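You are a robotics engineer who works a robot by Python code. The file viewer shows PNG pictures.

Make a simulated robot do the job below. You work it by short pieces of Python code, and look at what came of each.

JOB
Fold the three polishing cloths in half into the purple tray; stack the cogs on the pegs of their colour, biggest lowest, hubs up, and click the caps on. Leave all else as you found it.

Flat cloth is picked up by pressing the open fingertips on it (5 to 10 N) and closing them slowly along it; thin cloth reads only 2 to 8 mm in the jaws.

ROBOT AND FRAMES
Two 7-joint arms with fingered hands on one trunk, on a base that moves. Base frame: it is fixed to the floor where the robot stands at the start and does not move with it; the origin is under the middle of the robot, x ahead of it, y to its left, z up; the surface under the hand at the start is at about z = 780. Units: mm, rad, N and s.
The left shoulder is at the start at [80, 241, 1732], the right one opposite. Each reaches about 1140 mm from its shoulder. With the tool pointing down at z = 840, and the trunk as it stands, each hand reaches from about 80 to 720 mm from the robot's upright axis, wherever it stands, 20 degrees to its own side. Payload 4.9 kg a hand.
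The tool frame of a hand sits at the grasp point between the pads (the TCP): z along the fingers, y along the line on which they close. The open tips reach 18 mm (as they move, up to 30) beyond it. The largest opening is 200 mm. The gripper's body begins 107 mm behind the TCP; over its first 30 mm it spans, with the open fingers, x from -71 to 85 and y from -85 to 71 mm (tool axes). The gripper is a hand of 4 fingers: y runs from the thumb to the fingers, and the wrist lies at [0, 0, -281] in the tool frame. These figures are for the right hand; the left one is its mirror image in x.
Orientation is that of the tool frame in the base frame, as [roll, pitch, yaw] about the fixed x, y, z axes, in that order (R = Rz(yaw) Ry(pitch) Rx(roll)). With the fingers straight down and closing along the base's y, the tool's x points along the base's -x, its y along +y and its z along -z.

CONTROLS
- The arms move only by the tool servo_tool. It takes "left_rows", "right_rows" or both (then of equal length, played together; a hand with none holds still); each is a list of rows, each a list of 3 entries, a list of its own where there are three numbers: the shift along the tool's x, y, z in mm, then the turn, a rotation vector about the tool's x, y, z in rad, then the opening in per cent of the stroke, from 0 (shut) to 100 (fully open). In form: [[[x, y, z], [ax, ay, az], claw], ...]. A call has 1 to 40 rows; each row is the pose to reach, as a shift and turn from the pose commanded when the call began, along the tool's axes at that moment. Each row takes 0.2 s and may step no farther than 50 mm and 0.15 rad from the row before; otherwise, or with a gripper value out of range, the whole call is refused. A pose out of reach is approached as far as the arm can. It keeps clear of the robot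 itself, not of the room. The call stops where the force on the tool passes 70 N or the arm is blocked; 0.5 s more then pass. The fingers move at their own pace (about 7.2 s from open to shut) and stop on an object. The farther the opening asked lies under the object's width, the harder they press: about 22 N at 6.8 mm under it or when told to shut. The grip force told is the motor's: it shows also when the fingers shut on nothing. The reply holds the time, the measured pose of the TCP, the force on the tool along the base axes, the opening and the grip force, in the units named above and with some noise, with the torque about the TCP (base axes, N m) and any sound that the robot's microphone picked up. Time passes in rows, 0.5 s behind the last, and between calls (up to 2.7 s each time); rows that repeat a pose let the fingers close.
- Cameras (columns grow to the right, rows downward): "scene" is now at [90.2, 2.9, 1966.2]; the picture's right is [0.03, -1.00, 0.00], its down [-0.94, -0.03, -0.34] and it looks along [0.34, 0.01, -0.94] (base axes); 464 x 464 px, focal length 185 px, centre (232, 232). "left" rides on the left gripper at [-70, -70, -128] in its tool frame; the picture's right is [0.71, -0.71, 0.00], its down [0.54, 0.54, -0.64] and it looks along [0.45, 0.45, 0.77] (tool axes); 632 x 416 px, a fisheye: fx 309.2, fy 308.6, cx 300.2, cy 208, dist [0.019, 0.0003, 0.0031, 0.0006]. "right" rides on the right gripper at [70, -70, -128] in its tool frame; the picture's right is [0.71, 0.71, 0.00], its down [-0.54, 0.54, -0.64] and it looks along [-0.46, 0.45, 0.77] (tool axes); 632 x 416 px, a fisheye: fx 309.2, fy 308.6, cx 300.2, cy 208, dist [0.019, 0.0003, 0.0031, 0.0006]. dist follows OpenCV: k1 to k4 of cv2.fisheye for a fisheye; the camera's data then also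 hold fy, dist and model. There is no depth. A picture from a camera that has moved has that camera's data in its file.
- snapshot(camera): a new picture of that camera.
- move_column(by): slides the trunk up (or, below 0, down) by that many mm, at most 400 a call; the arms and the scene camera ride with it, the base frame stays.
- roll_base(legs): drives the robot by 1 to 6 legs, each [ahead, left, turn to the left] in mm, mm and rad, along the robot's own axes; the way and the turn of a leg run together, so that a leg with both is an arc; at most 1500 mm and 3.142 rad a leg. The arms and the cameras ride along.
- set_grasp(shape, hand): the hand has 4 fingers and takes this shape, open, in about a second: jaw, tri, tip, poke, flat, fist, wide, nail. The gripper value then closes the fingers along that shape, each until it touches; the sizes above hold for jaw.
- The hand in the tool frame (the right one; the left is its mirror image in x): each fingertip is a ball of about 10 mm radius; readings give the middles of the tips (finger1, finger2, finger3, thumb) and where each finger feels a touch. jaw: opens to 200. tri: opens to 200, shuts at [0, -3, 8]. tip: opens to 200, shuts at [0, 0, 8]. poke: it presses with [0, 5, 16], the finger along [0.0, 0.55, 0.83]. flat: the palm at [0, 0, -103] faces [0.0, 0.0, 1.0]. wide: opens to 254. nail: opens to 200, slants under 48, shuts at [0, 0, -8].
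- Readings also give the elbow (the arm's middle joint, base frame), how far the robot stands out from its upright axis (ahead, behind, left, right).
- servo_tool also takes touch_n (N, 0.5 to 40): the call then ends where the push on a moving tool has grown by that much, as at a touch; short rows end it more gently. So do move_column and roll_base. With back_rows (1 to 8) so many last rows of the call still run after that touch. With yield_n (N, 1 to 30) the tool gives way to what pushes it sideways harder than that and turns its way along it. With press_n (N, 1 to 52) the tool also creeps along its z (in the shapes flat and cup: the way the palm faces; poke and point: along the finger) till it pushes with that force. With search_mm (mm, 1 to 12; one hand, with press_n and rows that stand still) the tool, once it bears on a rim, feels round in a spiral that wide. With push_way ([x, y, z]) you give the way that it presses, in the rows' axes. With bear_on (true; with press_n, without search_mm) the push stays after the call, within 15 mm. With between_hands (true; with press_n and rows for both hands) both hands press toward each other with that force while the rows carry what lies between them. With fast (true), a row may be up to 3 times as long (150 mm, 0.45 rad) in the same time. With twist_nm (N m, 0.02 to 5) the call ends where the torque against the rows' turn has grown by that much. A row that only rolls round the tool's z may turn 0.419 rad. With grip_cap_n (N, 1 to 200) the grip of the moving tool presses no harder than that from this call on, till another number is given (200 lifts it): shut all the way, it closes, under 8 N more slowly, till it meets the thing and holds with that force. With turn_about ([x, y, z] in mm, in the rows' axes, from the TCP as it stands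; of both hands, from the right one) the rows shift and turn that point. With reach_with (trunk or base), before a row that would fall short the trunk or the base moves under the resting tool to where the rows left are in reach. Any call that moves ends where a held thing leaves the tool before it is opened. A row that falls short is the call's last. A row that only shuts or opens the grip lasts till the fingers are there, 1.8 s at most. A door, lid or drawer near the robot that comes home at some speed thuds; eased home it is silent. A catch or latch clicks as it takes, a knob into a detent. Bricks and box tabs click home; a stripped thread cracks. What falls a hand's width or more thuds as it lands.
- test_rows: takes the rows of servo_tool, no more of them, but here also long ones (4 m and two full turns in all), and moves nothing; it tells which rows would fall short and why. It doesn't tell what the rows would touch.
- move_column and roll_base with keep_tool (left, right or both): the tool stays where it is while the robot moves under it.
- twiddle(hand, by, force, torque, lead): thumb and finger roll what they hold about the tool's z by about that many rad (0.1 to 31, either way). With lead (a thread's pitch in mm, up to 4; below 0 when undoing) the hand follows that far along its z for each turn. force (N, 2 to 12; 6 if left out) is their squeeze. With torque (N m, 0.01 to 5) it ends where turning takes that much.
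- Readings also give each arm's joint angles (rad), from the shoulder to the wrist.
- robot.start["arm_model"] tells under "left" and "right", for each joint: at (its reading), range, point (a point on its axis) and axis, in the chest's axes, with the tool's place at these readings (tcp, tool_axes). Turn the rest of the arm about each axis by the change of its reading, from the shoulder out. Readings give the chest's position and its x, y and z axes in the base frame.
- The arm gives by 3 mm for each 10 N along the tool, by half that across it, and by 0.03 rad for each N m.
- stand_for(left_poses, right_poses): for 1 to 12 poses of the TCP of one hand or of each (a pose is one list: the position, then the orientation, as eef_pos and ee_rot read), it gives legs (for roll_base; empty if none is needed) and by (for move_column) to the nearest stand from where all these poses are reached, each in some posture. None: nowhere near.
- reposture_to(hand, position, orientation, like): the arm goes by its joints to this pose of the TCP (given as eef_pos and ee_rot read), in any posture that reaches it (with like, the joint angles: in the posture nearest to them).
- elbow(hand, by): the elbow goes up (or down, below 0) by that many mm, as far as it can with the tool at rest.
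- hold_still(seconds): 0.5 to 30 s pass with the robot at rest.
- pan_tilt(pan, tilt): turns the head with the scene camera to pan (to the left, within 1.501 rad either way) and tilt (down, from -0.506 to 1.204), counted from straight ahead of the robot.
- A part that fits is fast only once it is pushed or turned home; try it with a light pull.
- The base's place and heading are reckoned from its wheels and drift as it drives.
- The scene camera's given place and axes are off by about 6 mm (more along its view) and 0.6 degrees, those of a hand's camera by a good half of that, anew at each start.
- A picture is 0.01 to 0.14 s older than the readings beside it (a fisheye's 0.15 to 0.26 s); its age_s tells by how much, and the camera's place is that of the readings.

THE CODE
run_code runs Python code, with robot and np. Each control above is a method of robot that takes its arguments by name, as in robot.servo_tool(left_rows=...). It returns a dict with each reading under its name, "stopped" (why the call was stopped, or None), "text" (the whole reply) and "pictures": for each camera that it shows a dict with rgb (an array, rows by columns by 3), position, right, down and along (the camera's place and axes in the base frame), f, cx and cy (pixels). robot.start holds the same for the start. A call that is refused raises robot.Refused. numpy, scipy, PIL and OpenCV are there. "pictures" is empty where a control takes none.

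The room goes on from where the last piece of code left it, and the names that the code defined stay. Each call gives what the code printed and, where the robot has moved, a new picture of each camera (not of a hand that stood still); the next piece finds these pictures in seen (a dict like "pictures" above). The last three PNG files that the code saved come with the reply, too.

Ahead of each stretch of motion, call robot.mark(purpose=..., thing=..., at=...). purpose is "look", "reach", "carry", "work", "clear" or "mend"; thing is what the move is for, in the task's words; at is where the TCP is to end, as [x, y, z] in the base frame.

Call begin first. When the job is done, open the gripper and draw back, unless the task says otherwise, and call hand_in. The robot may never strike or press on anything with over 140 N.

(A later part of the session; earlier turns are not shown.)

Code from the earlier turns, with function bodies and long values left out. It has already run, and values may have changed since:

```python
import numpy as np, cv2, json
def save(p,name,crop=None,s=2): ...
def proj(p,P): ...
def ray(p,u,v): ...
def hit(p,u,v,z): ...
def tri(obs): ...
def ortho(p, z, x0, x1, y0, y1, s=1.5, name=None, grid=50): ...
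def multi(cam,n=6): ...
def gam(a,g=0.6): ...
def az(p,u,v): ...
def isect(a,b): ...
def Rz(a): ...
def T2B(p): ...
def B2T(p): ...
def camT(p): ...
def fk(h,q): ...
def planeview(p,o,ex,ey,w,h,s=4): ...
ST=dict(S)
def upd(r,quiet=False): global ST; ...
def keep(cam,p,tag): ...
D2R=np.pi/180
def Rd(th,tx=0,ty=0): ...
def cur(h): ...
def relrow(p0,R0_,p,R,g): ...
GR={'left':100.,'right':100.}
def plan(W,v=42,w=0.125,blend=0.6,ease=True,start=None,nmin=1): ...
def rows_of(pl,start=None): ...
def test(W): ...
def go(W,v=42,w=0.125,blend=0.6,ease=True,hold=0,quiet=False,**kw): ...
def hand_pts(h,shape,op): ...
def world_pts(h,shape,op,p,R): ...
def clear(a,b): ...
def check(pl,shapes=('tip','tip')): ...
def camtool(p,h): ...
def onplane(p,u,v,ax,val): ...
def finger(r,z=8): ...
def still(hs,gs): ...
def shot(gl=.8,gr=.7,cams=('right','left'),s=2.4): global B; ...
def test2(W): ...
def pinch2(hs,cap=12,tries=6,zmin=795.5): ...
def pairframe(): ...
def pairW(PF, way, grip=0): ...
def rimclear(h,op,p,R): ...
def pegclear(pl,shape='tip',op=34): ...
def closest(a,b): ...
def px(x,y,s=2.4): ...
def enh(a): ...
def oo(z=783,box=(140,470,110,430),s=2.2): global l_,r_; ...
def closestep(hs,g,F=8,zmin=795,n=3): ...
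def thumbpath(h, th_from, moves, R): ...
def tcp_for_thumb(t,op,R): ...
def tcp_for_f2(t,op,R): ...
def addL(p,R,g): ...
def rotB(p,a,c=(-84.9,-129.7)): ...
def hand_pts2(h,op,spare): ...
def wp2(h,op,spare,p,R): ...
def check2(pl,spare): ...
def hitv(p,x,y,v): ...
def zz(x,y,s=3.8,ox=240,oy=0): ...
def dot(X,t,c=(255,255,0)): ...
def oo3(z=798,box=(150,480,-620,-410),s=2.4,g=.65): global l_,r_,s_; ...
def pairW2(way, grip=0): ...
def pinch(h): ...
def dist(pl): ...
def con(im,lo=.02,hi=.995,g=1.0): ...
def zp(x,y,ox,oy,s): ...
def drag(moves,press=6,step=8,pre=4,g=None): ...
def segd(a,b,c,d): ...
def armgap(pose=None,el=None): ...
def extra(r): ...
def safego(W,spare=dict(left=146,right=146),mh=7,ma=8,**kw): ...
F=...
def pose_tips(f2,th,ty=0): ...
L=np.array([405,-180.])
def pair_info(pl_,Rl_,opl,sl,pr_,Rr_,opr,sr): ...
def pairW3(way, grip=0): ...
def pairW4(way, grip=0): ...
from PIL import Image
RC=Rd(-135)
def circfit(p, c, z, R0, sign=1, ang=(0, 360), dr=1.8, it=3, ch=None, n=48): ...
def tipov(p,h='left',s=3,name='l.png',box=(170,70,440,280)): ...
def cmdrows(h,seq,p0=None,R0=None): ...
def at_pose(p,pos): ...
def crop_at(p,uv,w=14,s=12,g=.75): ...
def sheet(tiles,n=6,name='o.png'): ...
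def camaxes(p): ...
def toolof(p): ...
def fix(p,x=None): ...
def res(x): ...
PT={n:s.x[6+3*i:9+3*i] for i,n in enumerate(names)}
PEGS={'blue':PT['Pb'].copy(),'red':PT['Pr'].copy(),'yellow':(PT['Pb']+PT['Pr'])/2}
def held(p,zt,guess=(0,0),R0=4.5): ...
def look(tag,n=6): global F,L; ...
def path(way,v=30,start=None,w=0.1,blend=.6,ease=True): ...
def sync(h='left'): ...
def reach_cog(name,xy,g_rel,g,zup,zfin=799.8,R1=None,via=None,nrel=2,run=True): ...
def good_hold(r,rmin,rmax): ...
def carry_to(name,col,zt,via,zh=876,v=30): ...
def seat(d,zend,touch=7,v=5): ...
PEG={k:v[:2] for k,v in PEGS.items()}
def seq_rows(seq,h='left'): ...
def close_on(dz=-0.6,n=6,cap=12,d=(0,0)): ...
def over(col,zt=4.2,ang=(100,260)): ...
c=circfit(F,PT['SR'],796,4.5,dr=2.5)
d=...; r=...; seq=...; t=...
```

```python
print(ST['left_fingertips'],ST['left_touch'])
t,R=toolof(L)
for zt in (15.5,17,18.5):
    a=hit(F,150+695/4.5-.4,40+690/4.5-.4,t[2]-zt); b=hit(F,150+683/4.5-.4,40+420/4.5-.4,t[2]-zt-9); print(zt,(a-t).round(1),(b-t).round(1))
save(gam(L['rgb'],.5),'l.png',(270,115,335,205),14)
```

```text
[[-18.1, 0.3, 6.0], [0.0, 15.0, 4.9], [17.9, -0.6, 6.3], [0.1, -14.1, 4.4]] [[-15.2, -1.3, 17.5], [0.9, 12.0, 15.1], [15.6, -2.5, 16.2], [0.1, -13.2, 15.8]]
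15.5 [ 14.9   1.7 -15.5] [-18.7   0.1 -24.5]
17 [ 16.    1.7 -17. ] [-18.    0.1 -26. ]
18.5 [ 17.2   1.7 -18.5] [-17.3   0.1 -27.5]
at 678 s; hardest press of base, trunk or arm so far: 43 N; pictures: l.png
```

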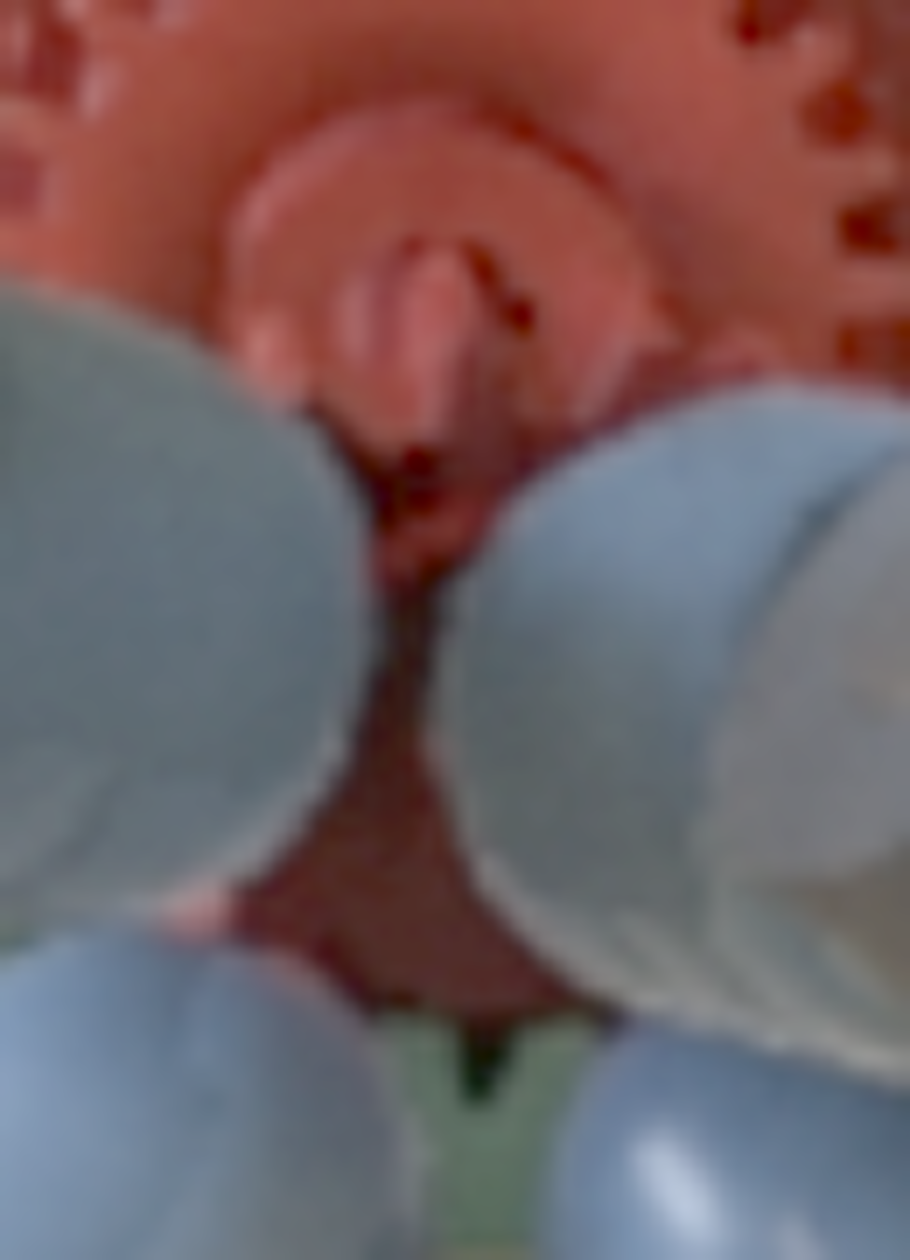

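```python
ps=[robot.snapshot(camera='left')['pictures']['left']['rgb'].astype(float) for i in range(24)]
m=np.mean(ps,0); a=m[115:205,270:335]
ch=a[...,0]; e1=np.clip((ch-5)/(60-5),0,1)*255
big=cv2.resize(np.clip((a/255)**.45*255,0,255).astype(np.uint8),None,fx=12,fy=12,interpolation=cv2.INTER_CUBIC)
b2=cv2.resize(np.dstack([e1]*3).astype(np.uint8),None,fx=12,fy=12,interpolation=cv2.INTER_CUBIC)
for zt,rad,col in ((11,4.5,(0,255,0)),(11,10,(0,255,255)),(17,17,(255,255,0))):
    for an in np.arange(0,360,10)*D2R:
        uv=(proj(F,t+[-1+rad*np.cos(an),1+rad*np.sin(an),-zt])-[270,115]+.5)*12; cv2.circle(big,tuple(int(x) for x in uv),2,col,-1)
Image.fromarray(np.hstack([big,b2])).save('l.png')
print(a[55:75:2,25:38,0].round())
```

```text
[[14. 16. 16. 17. 18. 24. 33. 36. 35. 32. 31. 30. 31.]
 [18. 18. 18. 18. 20. 21. 24. 31. 41. 35. 32. 32. 32.]
 [20. 21. 21. 21. 23. 26. 23. 29. 41. 38. 34. 32. 32.]
 [22. 22. 23. 23. 24. 25. 24. 24. 32. 50. 48. 36. 32.]
 [24. 24. 25. 25. 25. 25. 25. 23. 25. 41. 50. 51. 42.]
 [24. 25. 25. 26. 25. 25. 25. 24. 22. 22. 29. 43. 58.]
 [22. 23. 24. 25. 25. 25. 25. 25. 24. 25. 23. 22. 29.]
 [19. 20. 22. 24. 25. 25. 26. 25. 26. 26. 26. 25. 22.]
 [16. 12. 12. 12. 13. 19. 21. 22. 23. 24. 24. 23. 21.]
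 [34. 27. 26. 26. 25. 26. 20. 13.  8.  8.  7.  9. 18.]]
at 678 s; hardest press of base, trunk or arm so far: 43 N; pictures: l.png
```

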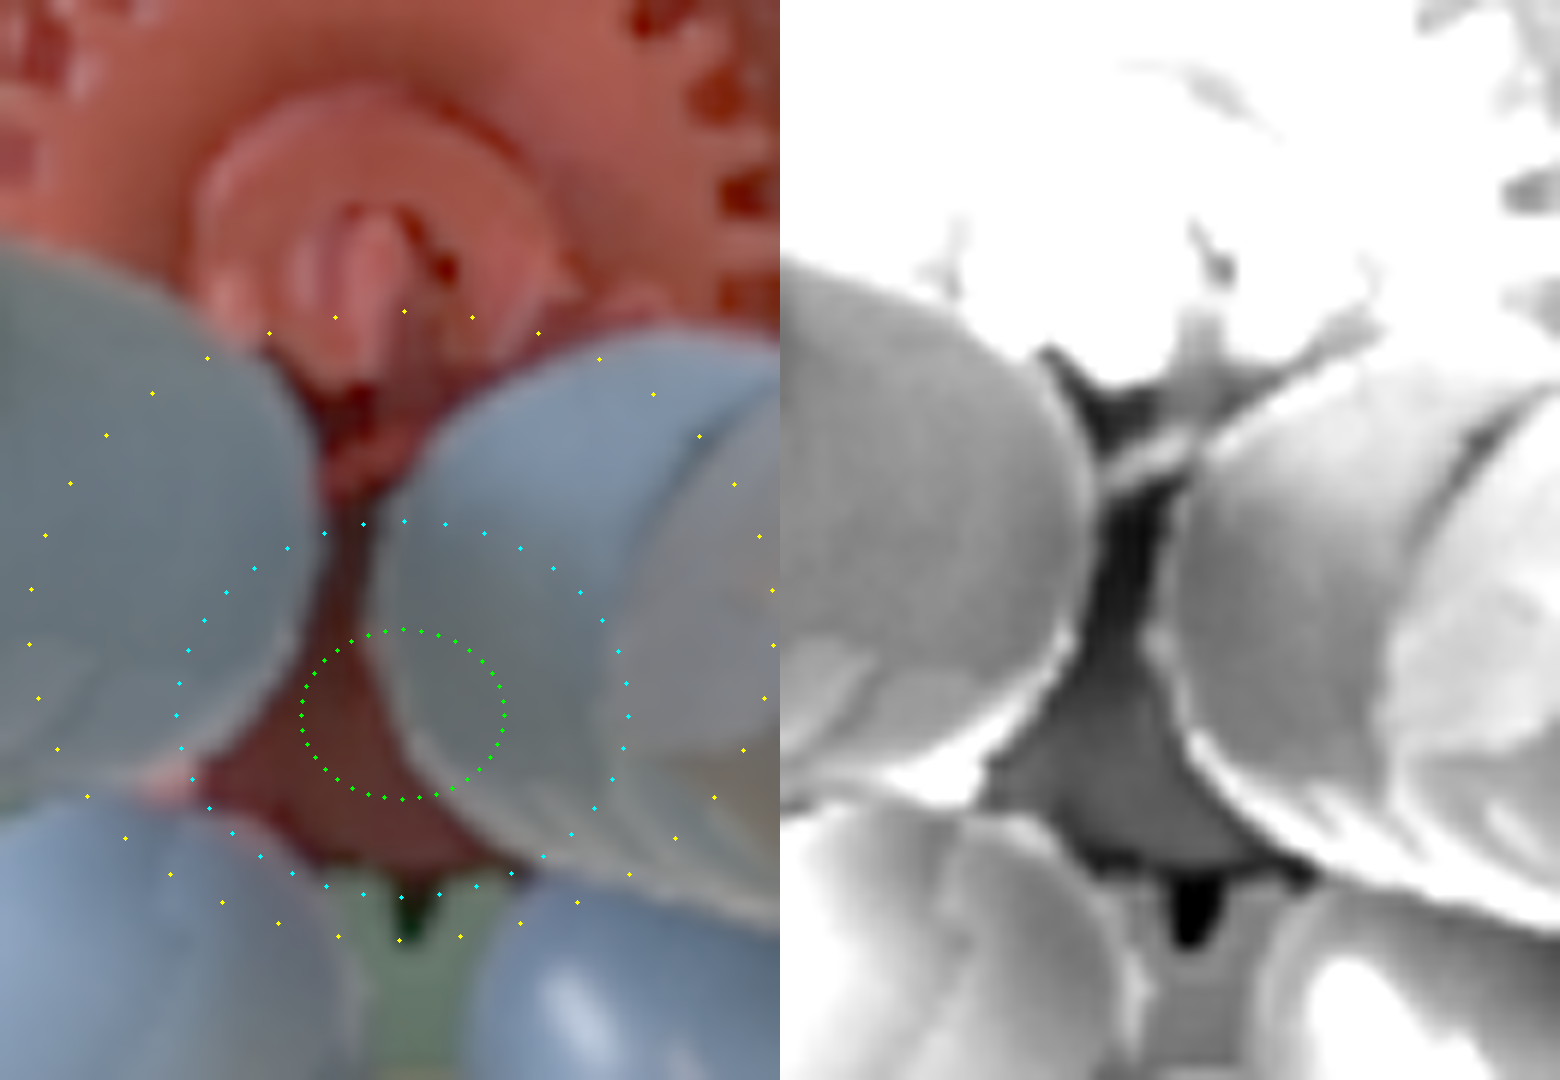

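```python
p,R=cur('left'); d=np.array([1.8,-1.4,0])
seq=[(p+d+[0,0,z],R,0) for z in (0.3,0.3,-1,-3,-5,-8,-11)]
r=upd(robot.servo_tool(left_rows=[relrow(p,R,*s) for s in seq],touch_n=5)); print(r['text'][:100]); extra(r); print(r['left_fingertips'])
t,R=look('SRdown',10); save(gam(L['rgb'],.55),'l.png',(250,70,355,225),8)
```

```text
t=679.6 stopped=None
 left T[542.7 189.6 866.8] F[ 0.6 -1.3  1.4] open 22.8 grip 12.1
 right T[ 105.4 -479.   975.3] F[ 0.7 -0.4 -2.2] open 28.2 grip 0.0
time_s: 679.6
left_eef_pos: [467.5, 334.5, 866.8]
left_ee_rot: [-3.142, 0.002, 1.07]
left_ft_force: 
['left_touch: [[-15.7, -0.9, 16.9], [1.5, 12.3, 15.2], [15.6, -2.7, 17.1], [0.1, -13.8, 16.0]]'] armgap 498
[[-18.1, 0.3, 6.0], [0.0, 15.0, 4.9], [17.9, -0.6, 6.3], [0.1, -14.1, 4.4]]
settled [542.54 189.64 866.69] [ 0.001  -0.0018 -0.0004]
at 680 s; hardest press of base, trunk or arm so far: 43 N; pictures: scene, left, l.png
```

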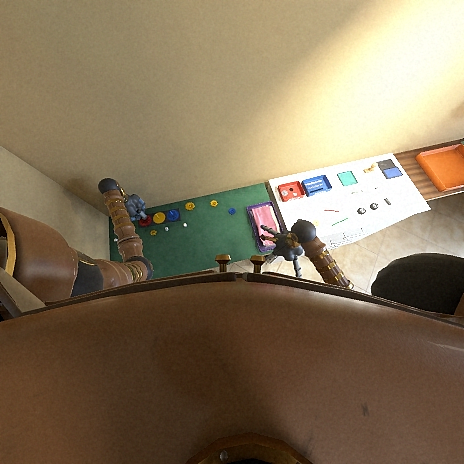

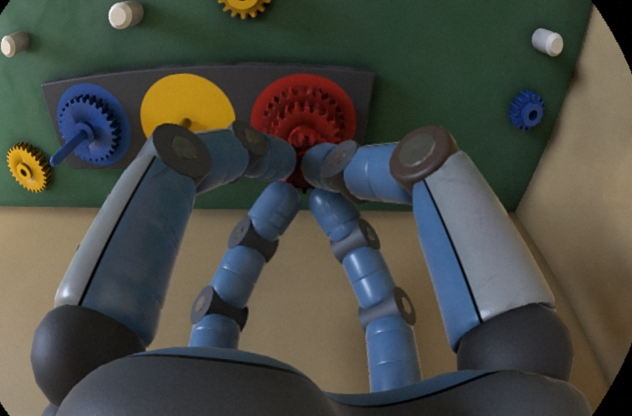

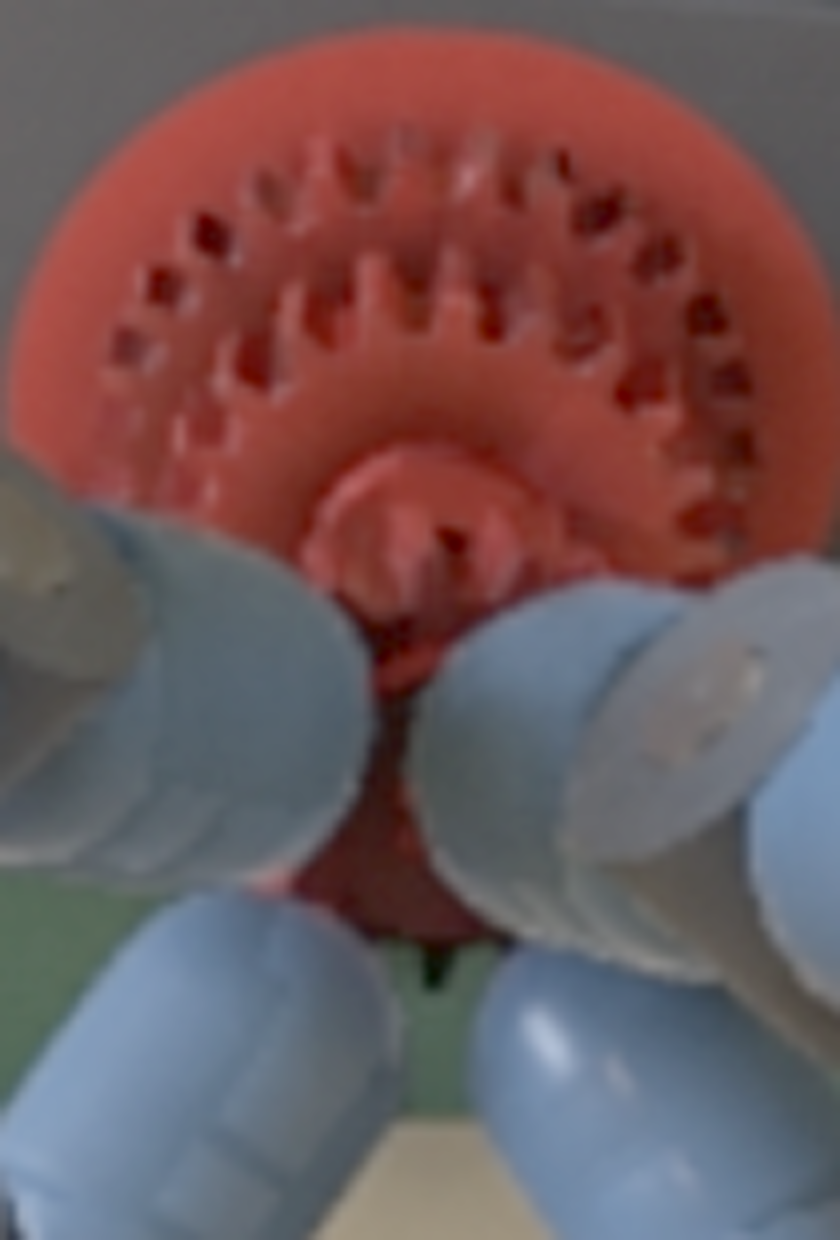

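```python
p,R=cur('left')
seq=[(p+[-.3,.3,z],R,0) for z in (-4,-9,-13,-16,-18,-19.5)]
r=upd(robot.servo_tool(left_rows=[relrow(p,R,*s) for s in seq],touch_n=6)); extra(r); print(r['left_fingertips'])
t,R=look('SRseat',8); save(gam(L['rgb'],.55),'l.png',(250,70,355,225),8)
```

```text
t=680.9 stopped=stopped in row 4 (left hand): the force on the tool changed by as much as was asked; the commanded pose now lies on the row's line, as far along as the tool got
 left T[543.  189.3 857.9] F[ 2.8 -1.9  0.8] open 22.8 grip 12.0
 right T[ 105.5 -479.   975.3] F[ 0.6 -0.4 -2.2] open 28.2 grip 0.0
['left_touch: [[-14.8, -0.9, 17.1], [0.9, 12.9, 16.0], [15.5, -2.0, 17.5], [0.5, -13.2, 15.3]]'] armgap 497
[[-17.3, 1.0, 6.1], [0.0, 16.0, 6.4], [18.5, 0.0, 6.5], [0.4, -12.9, 3.7]]
settled [542.93 189.27 857.78] [-0.0025  0.0007  0.0007]
at 681 s; hardest press of base, trunk or arm so far: 43 N; pictures: scene, left, l.png
```

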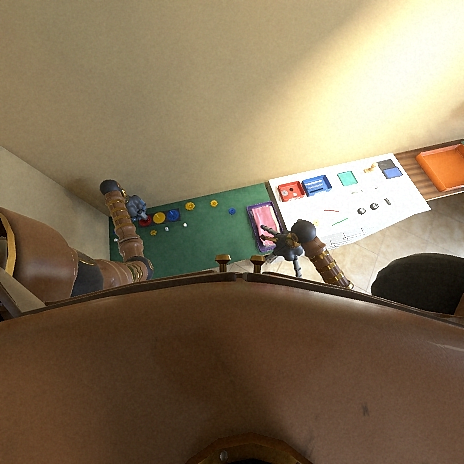

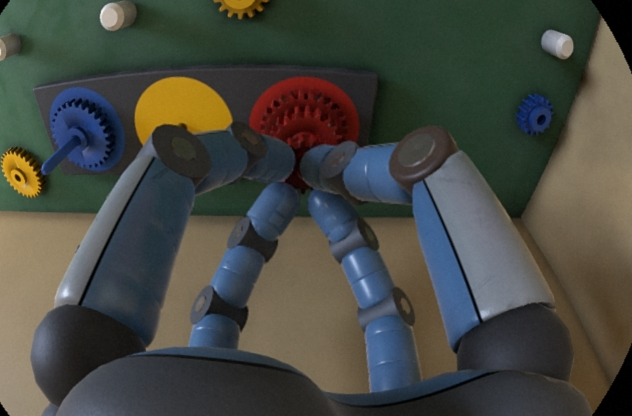

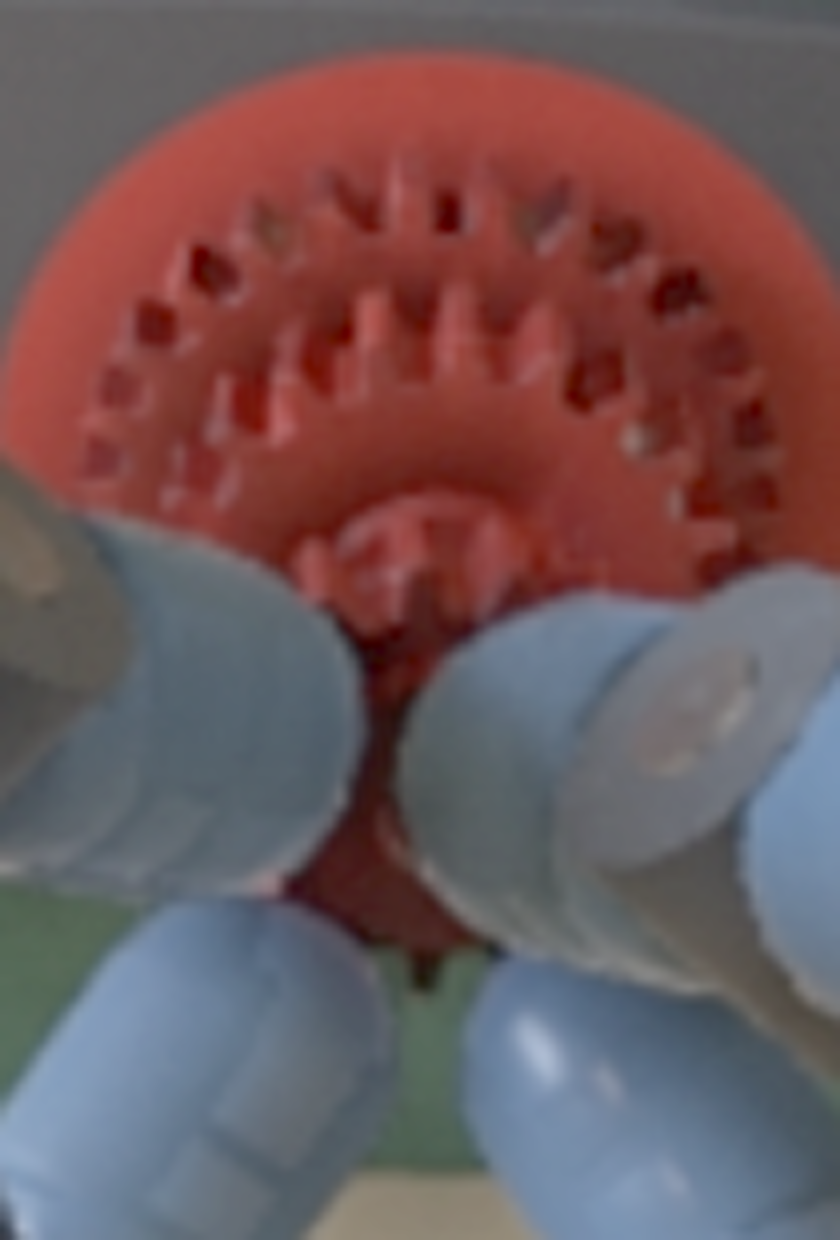

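```python
def dense(seq,p0=None):
    s=([ (cur('left')[0],cur('left')[1],seq[0][2]) ] if p0 is None else [p0])+list(seq); out=[]
    for a,b in zip(s[:-1],s[1:]):
        for k in np.linspace(0,1,5)[1:]: out.append((a[0]*(1-k)+b[0]*k,b[1],b[2]))
    return out
def wallL(u): return 419+(517-u)*0.018
def wallF(v): return 627+(v+91)*0.011
def audit(seq,skip=0,obst=()):
    op=ST['left_opening']; out=[]
    for p,R,g in dense(seq):
        op+=np.clip(g*2-op,-1.3,1.3) if g>0 else 0
        a=world_pts('left','jaw',op,p,R); b=a[:84]
        pc=min((np.sqrt((b[:,0]-q[0])**2+(b[:,1]-q[1])**2+np.maximum(b[:,2]-850.5,0)**2)-b[:,3]-4).min() for q in PEG.values())
        oc=min([ (np.sqrt(np.maximum(np.hypot(b[:,0]-q[0],b[:,1]-q[1])-q[2],0)**2+np.maximum(b[:,2]-q[3],0)**2)-b[:,3]).min() for q in obst]+[99])
        out.append([pc,(wallF(a[:,1])-a[:,0]-a[:,3]).min(),(wallL(a[:,0])-a[:,1]-a[:,3]).min(),oc])
    out=np.array(out)[skip*4:]; print('min peg/far/left/obst',out.min(0).round(1),out.argmin(0)//4+skip,'of',len(seq)); return out.min(0)
BY=PT['BY'][:2].copy(); tg=BY+[-16,0]
p,R=cur('left')
seq=[(p+[-.3*k,.2*k,0],R,40) for k in range(1,4)]+path([((541,190,886),RC,40),((546,-55,886),RC,40),((*tg,850),RC,40),((*tg,822),RC,40)],v=34,blend=.45)
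m=audit(seq,skip=3,obst=[(*BY,28.7,790)])
if m.min()>3:
    robot.mark(purpose='clear',thing='small red cog',at=T2B(np.array([541,190,886.])).tolist())
    robot.mark(purpose='reach',thing='big yellow cog',at=T2B(np.array([*tg,801.])).tolist())
    r=upd(robot.servo_tool(left_rows=seq_rows(seq))); GR['left']=40; extra(r)
    t,R=look('overBY'); print(circfit(F,PT['BY'],796,4.5,dr=2.5),r['left_fingertips']); save(gam(L['rgb'],.8),'l.png',None,2.4)
```

```text
min peg/far/left/obst [ 14.2   5.  164.2  16.7] [ 3 14  3 14] of 15
t=685.2 stopped=None
 left T[550.2 -90.4 822. ] F[-0.6  0.6  1.5] open 79.6 grip 0.1
 right T[ 104.9 -479.4  975.3] F[ 0.7 -0.4 -2.2] open 28.2 grip 0.1
[] armgap 431
settled [550.05 -90.42 821.91] [ 0.0008 -0.0001 -0.0001]
(array([569.46090479, -91.45501299]), np.float64(4.477782608224117), np.float64(0.1004140597888533)) [[-49.2, 0.0, 7.6], [-0.3, 50.1, 7.6], [49.6, 0.0, 7.8], [-0.2, -49.8, 7.8]]
at 685 s; hardest press of base, trunk or arm so far: 43 N; pictures: scene, left, l.png
```

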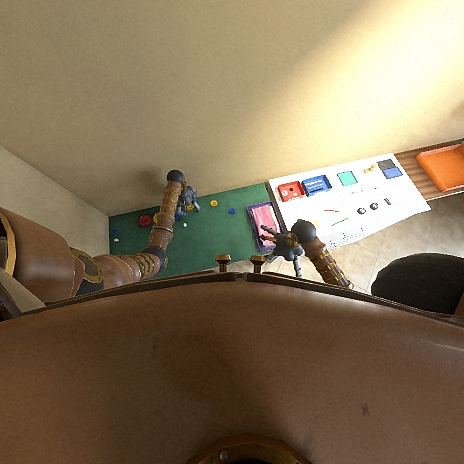

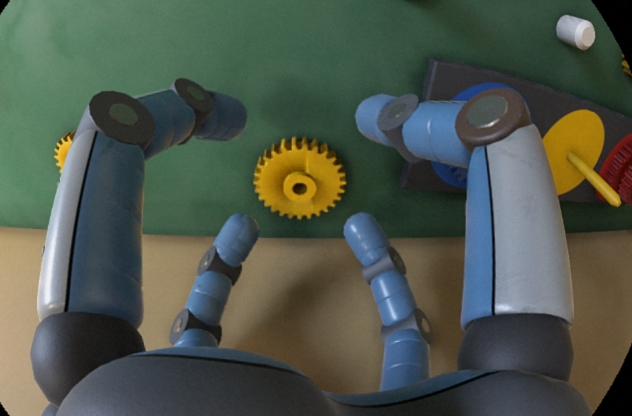

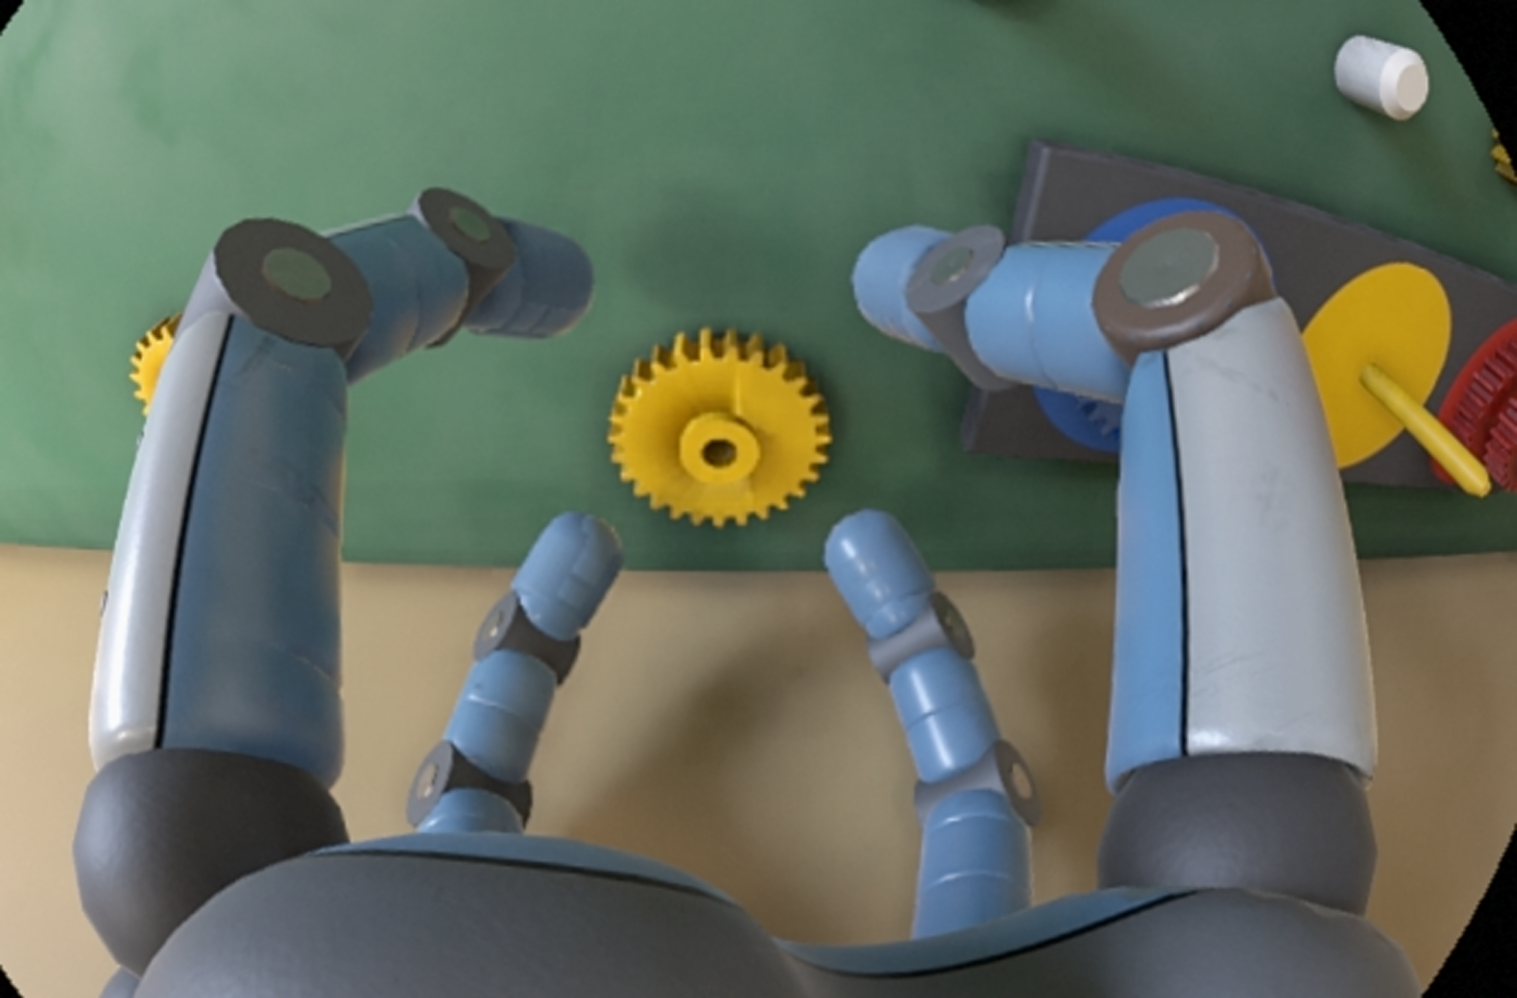

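```python
robot.mark(purpose='work',thing='draw big yellow cog away from the wall',at=T2B(np.array([534,-91.4,801.])).tolist())
y=-91.4
seq=[((551.8,y,817),RC,40),((552.8,y,812),RC,40),((553.2,y,807),RC,40),((553.2,y,803),RC,40),((553.2,y,801),RC,40),((553.2,y,801),RC,33.5),((553.2,y,801),RC,33.5),((553,y,801),RC,33.5)]
seq+=[((u,y,801),RC,33.5) for u in (549,544,539,535,534)]
seq=[(np.array(a,float),b,c) for a,b,c in seq]; audit(seq)
r=upd(robot.servo_tool(left_rows=seq_rows(seq),touch_n=8)); GR['left']=33.5; extra(r); print(r['left_fingertips'])
t,R=look('dragBY'); c=circfit(F,(548.5,y),796,4.5,dr=3.5,it=5); print(c); save(gam(L['rgb'],.8),'l.png',None,2.4)
```

```text
min peg/far/left/obst [ 50.9   4.4 439.3  99. ] [4 2 0 0] of 13
t=688.9 stopped=None
 left T[534.6 -91.2 801.3] F[ 1.8 -0.2  1.8] open 66.6 grip 0.1
 right T[ 105.2 -479.6  975.1] F[ 0.7 -0.4 -2.2] open 28.2 grip 0.0
['left_touch: [-, [2.1, 36.1, 11.4], [35.1, -0.2, 11.3], -]'] armgap 423
[[-43.6, 0.0, 7.7], [0.3, 44.0, 8.9], [43.7, 0.2, 8.5], [0.1, -43.0, 8.0]]
settled [534.31 -91.1  801.11] [ 0.0007 -0.0001 -0.0003]
(array([545.58578705, -91.17723594]), np.float64(4.502021611795023), np.float64(0.0856500228156074))
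at 689 s; hardest press of base, trunk or arm so far: 43 N; pictures: scene, left, l.png
```

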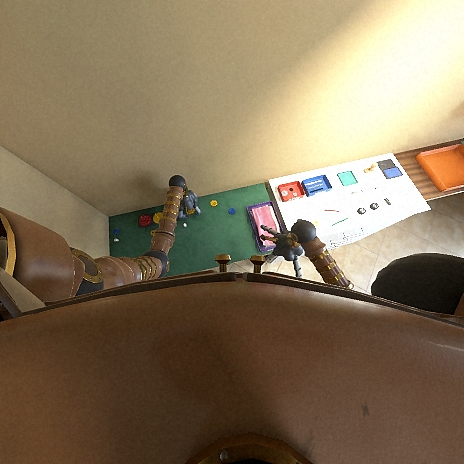

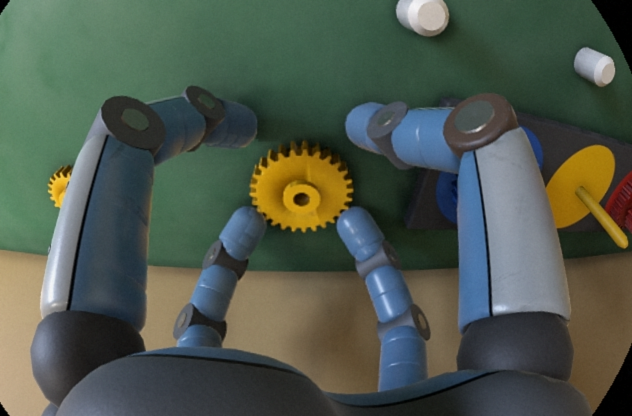

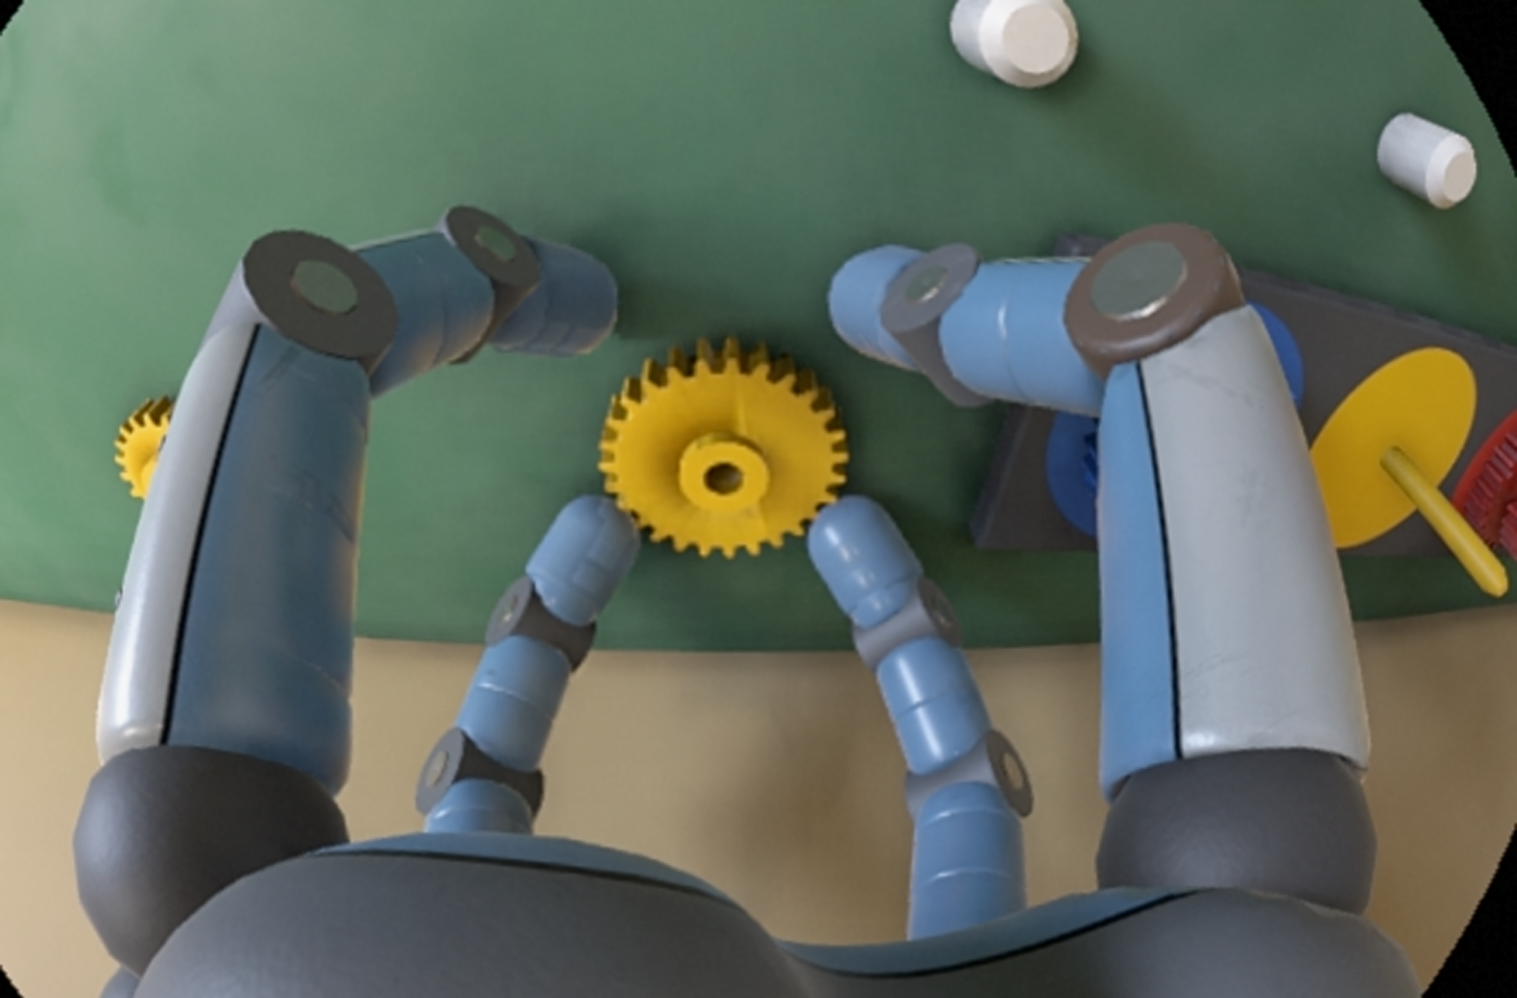

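```python
robot.mark(purpose='reach',thing='big yellow cog',at=T2B(np.array([545,-91.2,799.6])).tolist())
seq=[(np.array(a,float),RC,33.5) for a in ((538,-91.2,801),(542.5,-91.2,800.6),(545,-91.2,799.7),(545,-91.2,799.4))]
p,R=cur('left'); r=upd(robot.servo_tool(left_rows=[relrow(p,R,*s) for s in seq])); extra(r)
t,R=look('atBY'); c=circfit(F,(546,y),796,4.5,dr=3.5,it=5); dd=c[0]-t[:2]; print(c,dd)
Fz=B2T(r['left_ft_force'])[2]
if np.linalg.norm(dd)<3 and c[2]<.3:
    r=close_on(dz=-.4 if Fz>3.2 else 0,d=dd*.7,cap=10)
    if good_hold(r,25,30):
        r=carry_to('big yellow cog onto yellow peg','yellow',4.0,[(543,-80,884),(538,70,887)],zh=880)
        d,ok=over('yellow')
```

```text
t=690.2 stopped=None
 left T[544.3 -91.6 799.6] F[-0.4  0.1  1.5] open 66.3 grip 0.1
 right T[ 104.9 -479.4  975.3] F[ 0.7 -0.5 -2.2] open 28.2 grip 0.1
['left_touch: [-, [-0.8, 40.5, 18.9], -, -]'] armgap 428
settled [544.43 -91.51 799.58] [ 0.0023 -0.0002  0.0001]
(array([545.44739617, -91.28067211]), np.float64(4.536872601946838), np.float64(0.08898811711545859)) [1.0161843  0.23396121]
t=692.4 stopped=None
 left T[545.4 -91.1 799.3] F[-0.1  1.2  4. ] open 49.6 grip 10.2
 right T[ 105.1 -479.5  975.2] F[ 0.7 -0.4 -2.1] open 28.2 grip 0.1
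tips [[-34.0, 0.2, 6.9], [0.9, 36.0, 8.0], [34.1, 0.3, 8.2], [0.5, -33.0, 7.4]] touch [[-27.6, -0.2, 9.1], [0.2, 28.3, 8.1], [27.3, -1.0, 8.2], [-0.3, -27.1, 9.6]] [-0.38, 1.14, 3.96]
settled [545.3  -91.06 799.26] [ 0.0039 -0.0004 -0.    ]
bore [0.25 1.01 4.  ] 4.57 0.11 touch centre [-0.15  0.6 ]
t=695.1 stopped=None
 left T[535.6 107.3 881.1] F[-0.3  0.6  1.6] open 49.6 grip 9.7
 right T[ 105.2 -479.1  975.3] F[ 0.8 -0.2 -2. ] open 28.2 grip 0.0
touch [[-27.2, 0.6, 9.5], [-0.6, 27.4, 9.1], [27.4, 1.1, 8.9], [-0.2, -26.5, 10.2]] elbow [ 121.   68. 1164.] target [535.7 106.9 850.2]
settled [535.52 107.43 880.99] [ 0.002  -0.0019 -0.0002]
bore T [536.5  106.84 876.79] 4.56 0.11 disc [536.73 106.34] 37.2 0.08 corr [ 0.23 -0.5 ]
at 695 s; hardest press of base, trunk or arm so far: 43 N; pictures: scene, left, l.png
```

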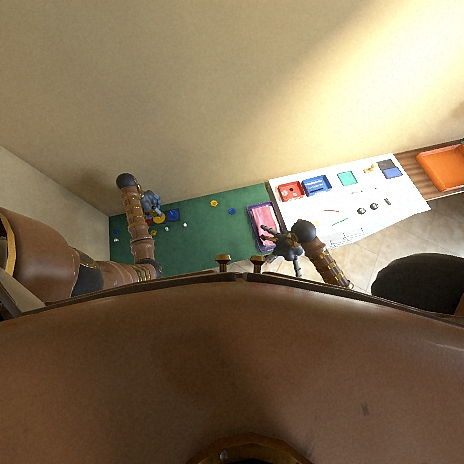

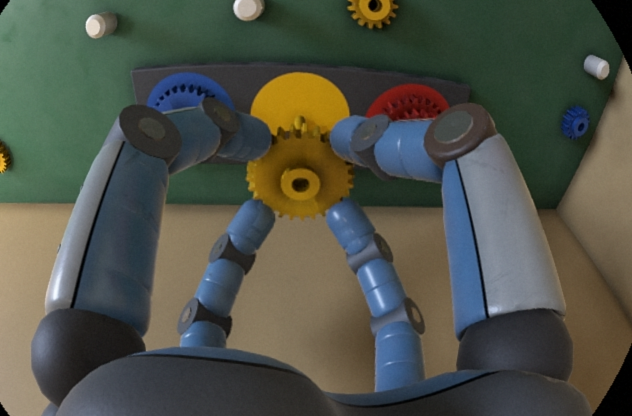

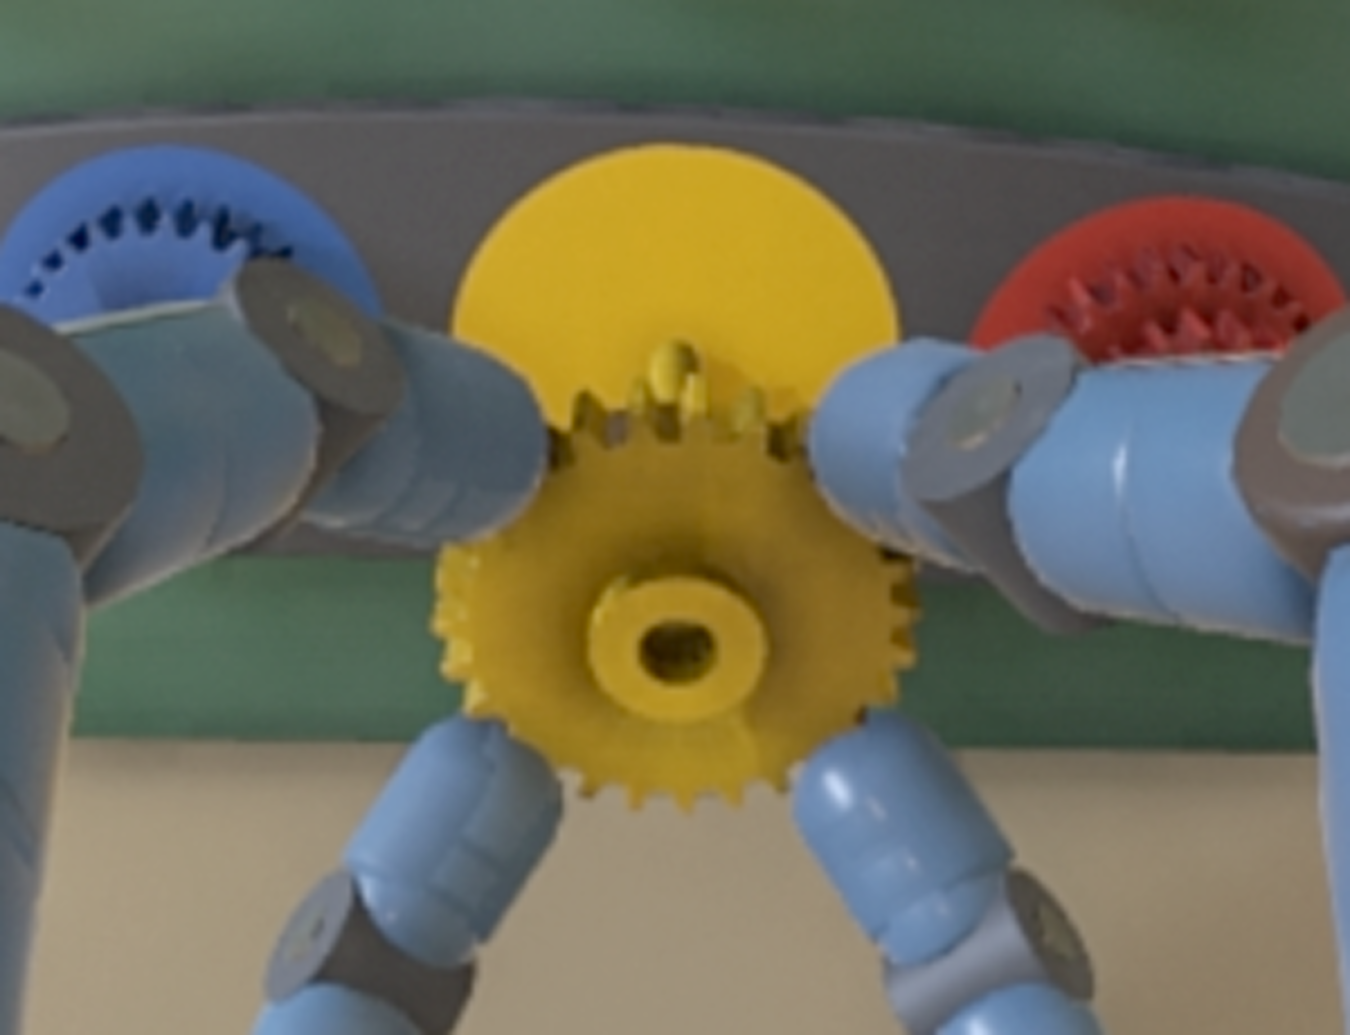

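```python
r=seat(d,810.3)
t,R=look('seatBY'); save(gam(L['rgb'],.7),'o.png',(150,40,450,270),4)
def reach2(name,xy,g_rel,g,zfin=799.4,zup=882,via=None,obst=(),nrel=2,zin=850,v=32):
    p,R=cur('left'); xy=np.array(xy[:2],float)
    way=[(np.r_[p[:2],zup],R,g_rel)]+[(np.array(q,float),RC,g) for q in (via or [])]+[(np.r_[xy,zin],RC,g),(np.r_[xy,zfin+12],RC,g)]
    seq=[(p+[0,0,.3*k],R,g_rel) for k in range(nrel)]+path(way,v=v,blend=.45)+[(np.r_[xy,zfin+d],RC,g) for d in (6,2.2,.5,0,0)]
    m=audit(seq,skip=nrel+1,obst=obst)
    if m.min()<2.5: print('NOT RUN'); return None
    robot.mark(purpose='reach',thing=name,at=T2B(np.array([*xy,zfin])).tolist())
    r=upd(robot.servo_tool(left_rows=seq_rows(seq))); GR['left']=g; extra(r); print('tips',r['left_fingertips']); return r
def atcog(tag,c0,z=796):
    t,R=look(tag); c=circfit(F,c0,z,4.5,dr=3,it=5); dd=c[0]-t[:2]; print(c,dd); save(gam(L['rgb'],.8),'l.png',None,2.2); return dd,c[2]<.3 and abs(c[1]-4.5)<.3
if t[2]<813.5:
    r=reach2('medium yellow cog',PT['MY'][:2]+[.5,0],34,30,via=[(540,-20,884),(545,-190,875)])
    if r: dd,ok=atcog('atMY',PT['MY'])
```

```text
t=698.6 stopped=None
 left T[536.4 107.  811.4] F[0.9 1.7 4.1] open 49.6 grip 10.3
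 right T[ 105.4 -479.   975.3] F[ 0.8 -0.1 -2. ] open 28.2 grip 0.1
['left_touch: [[-26.8, -0.5, 8.8], [-0.5, 28.6, 8.7], [27.8, 1.1, 9.0], [-0.1, -27.8, 10.8]]'] armgap 469
settled [536.47 107.1  811.34] [ 0.003  -0.0002 -0.0001]
min peg/far/left/obst [ 18.7   9.6 243.4  99. ] [ 8 17  3  3] of 23
t=704.3 stopped=None
 left T[ 547.3 -245.6  799.5] F[0.3 0.8 1.6] open 60.5 grip 0.2
 right T[ 105.  -479.9  975.1] F[ 0.8 -0.1 -2. ] open 28.2 grip 0.1
[] armgap 371
tips [[-39.9, -0.3, 8.0], [-0.7, 39.6, 7.4], [38.7, -0.1, 8.0], [0.0, -39.6, 8.6]]
settled [ 547.32 -245.7   799.42] [-0.0028 -0.0005 -0.0009]
(array([ 547.42880165, -245.21371406]), np.float64(4.455222450663154), np.float64(0.09521006881364455)) [0.11221161 0.49077949]
at 704 s; hardest press of base, trunk or arm so far: 43 N; pictures: scene, left, o.png, l.png
```

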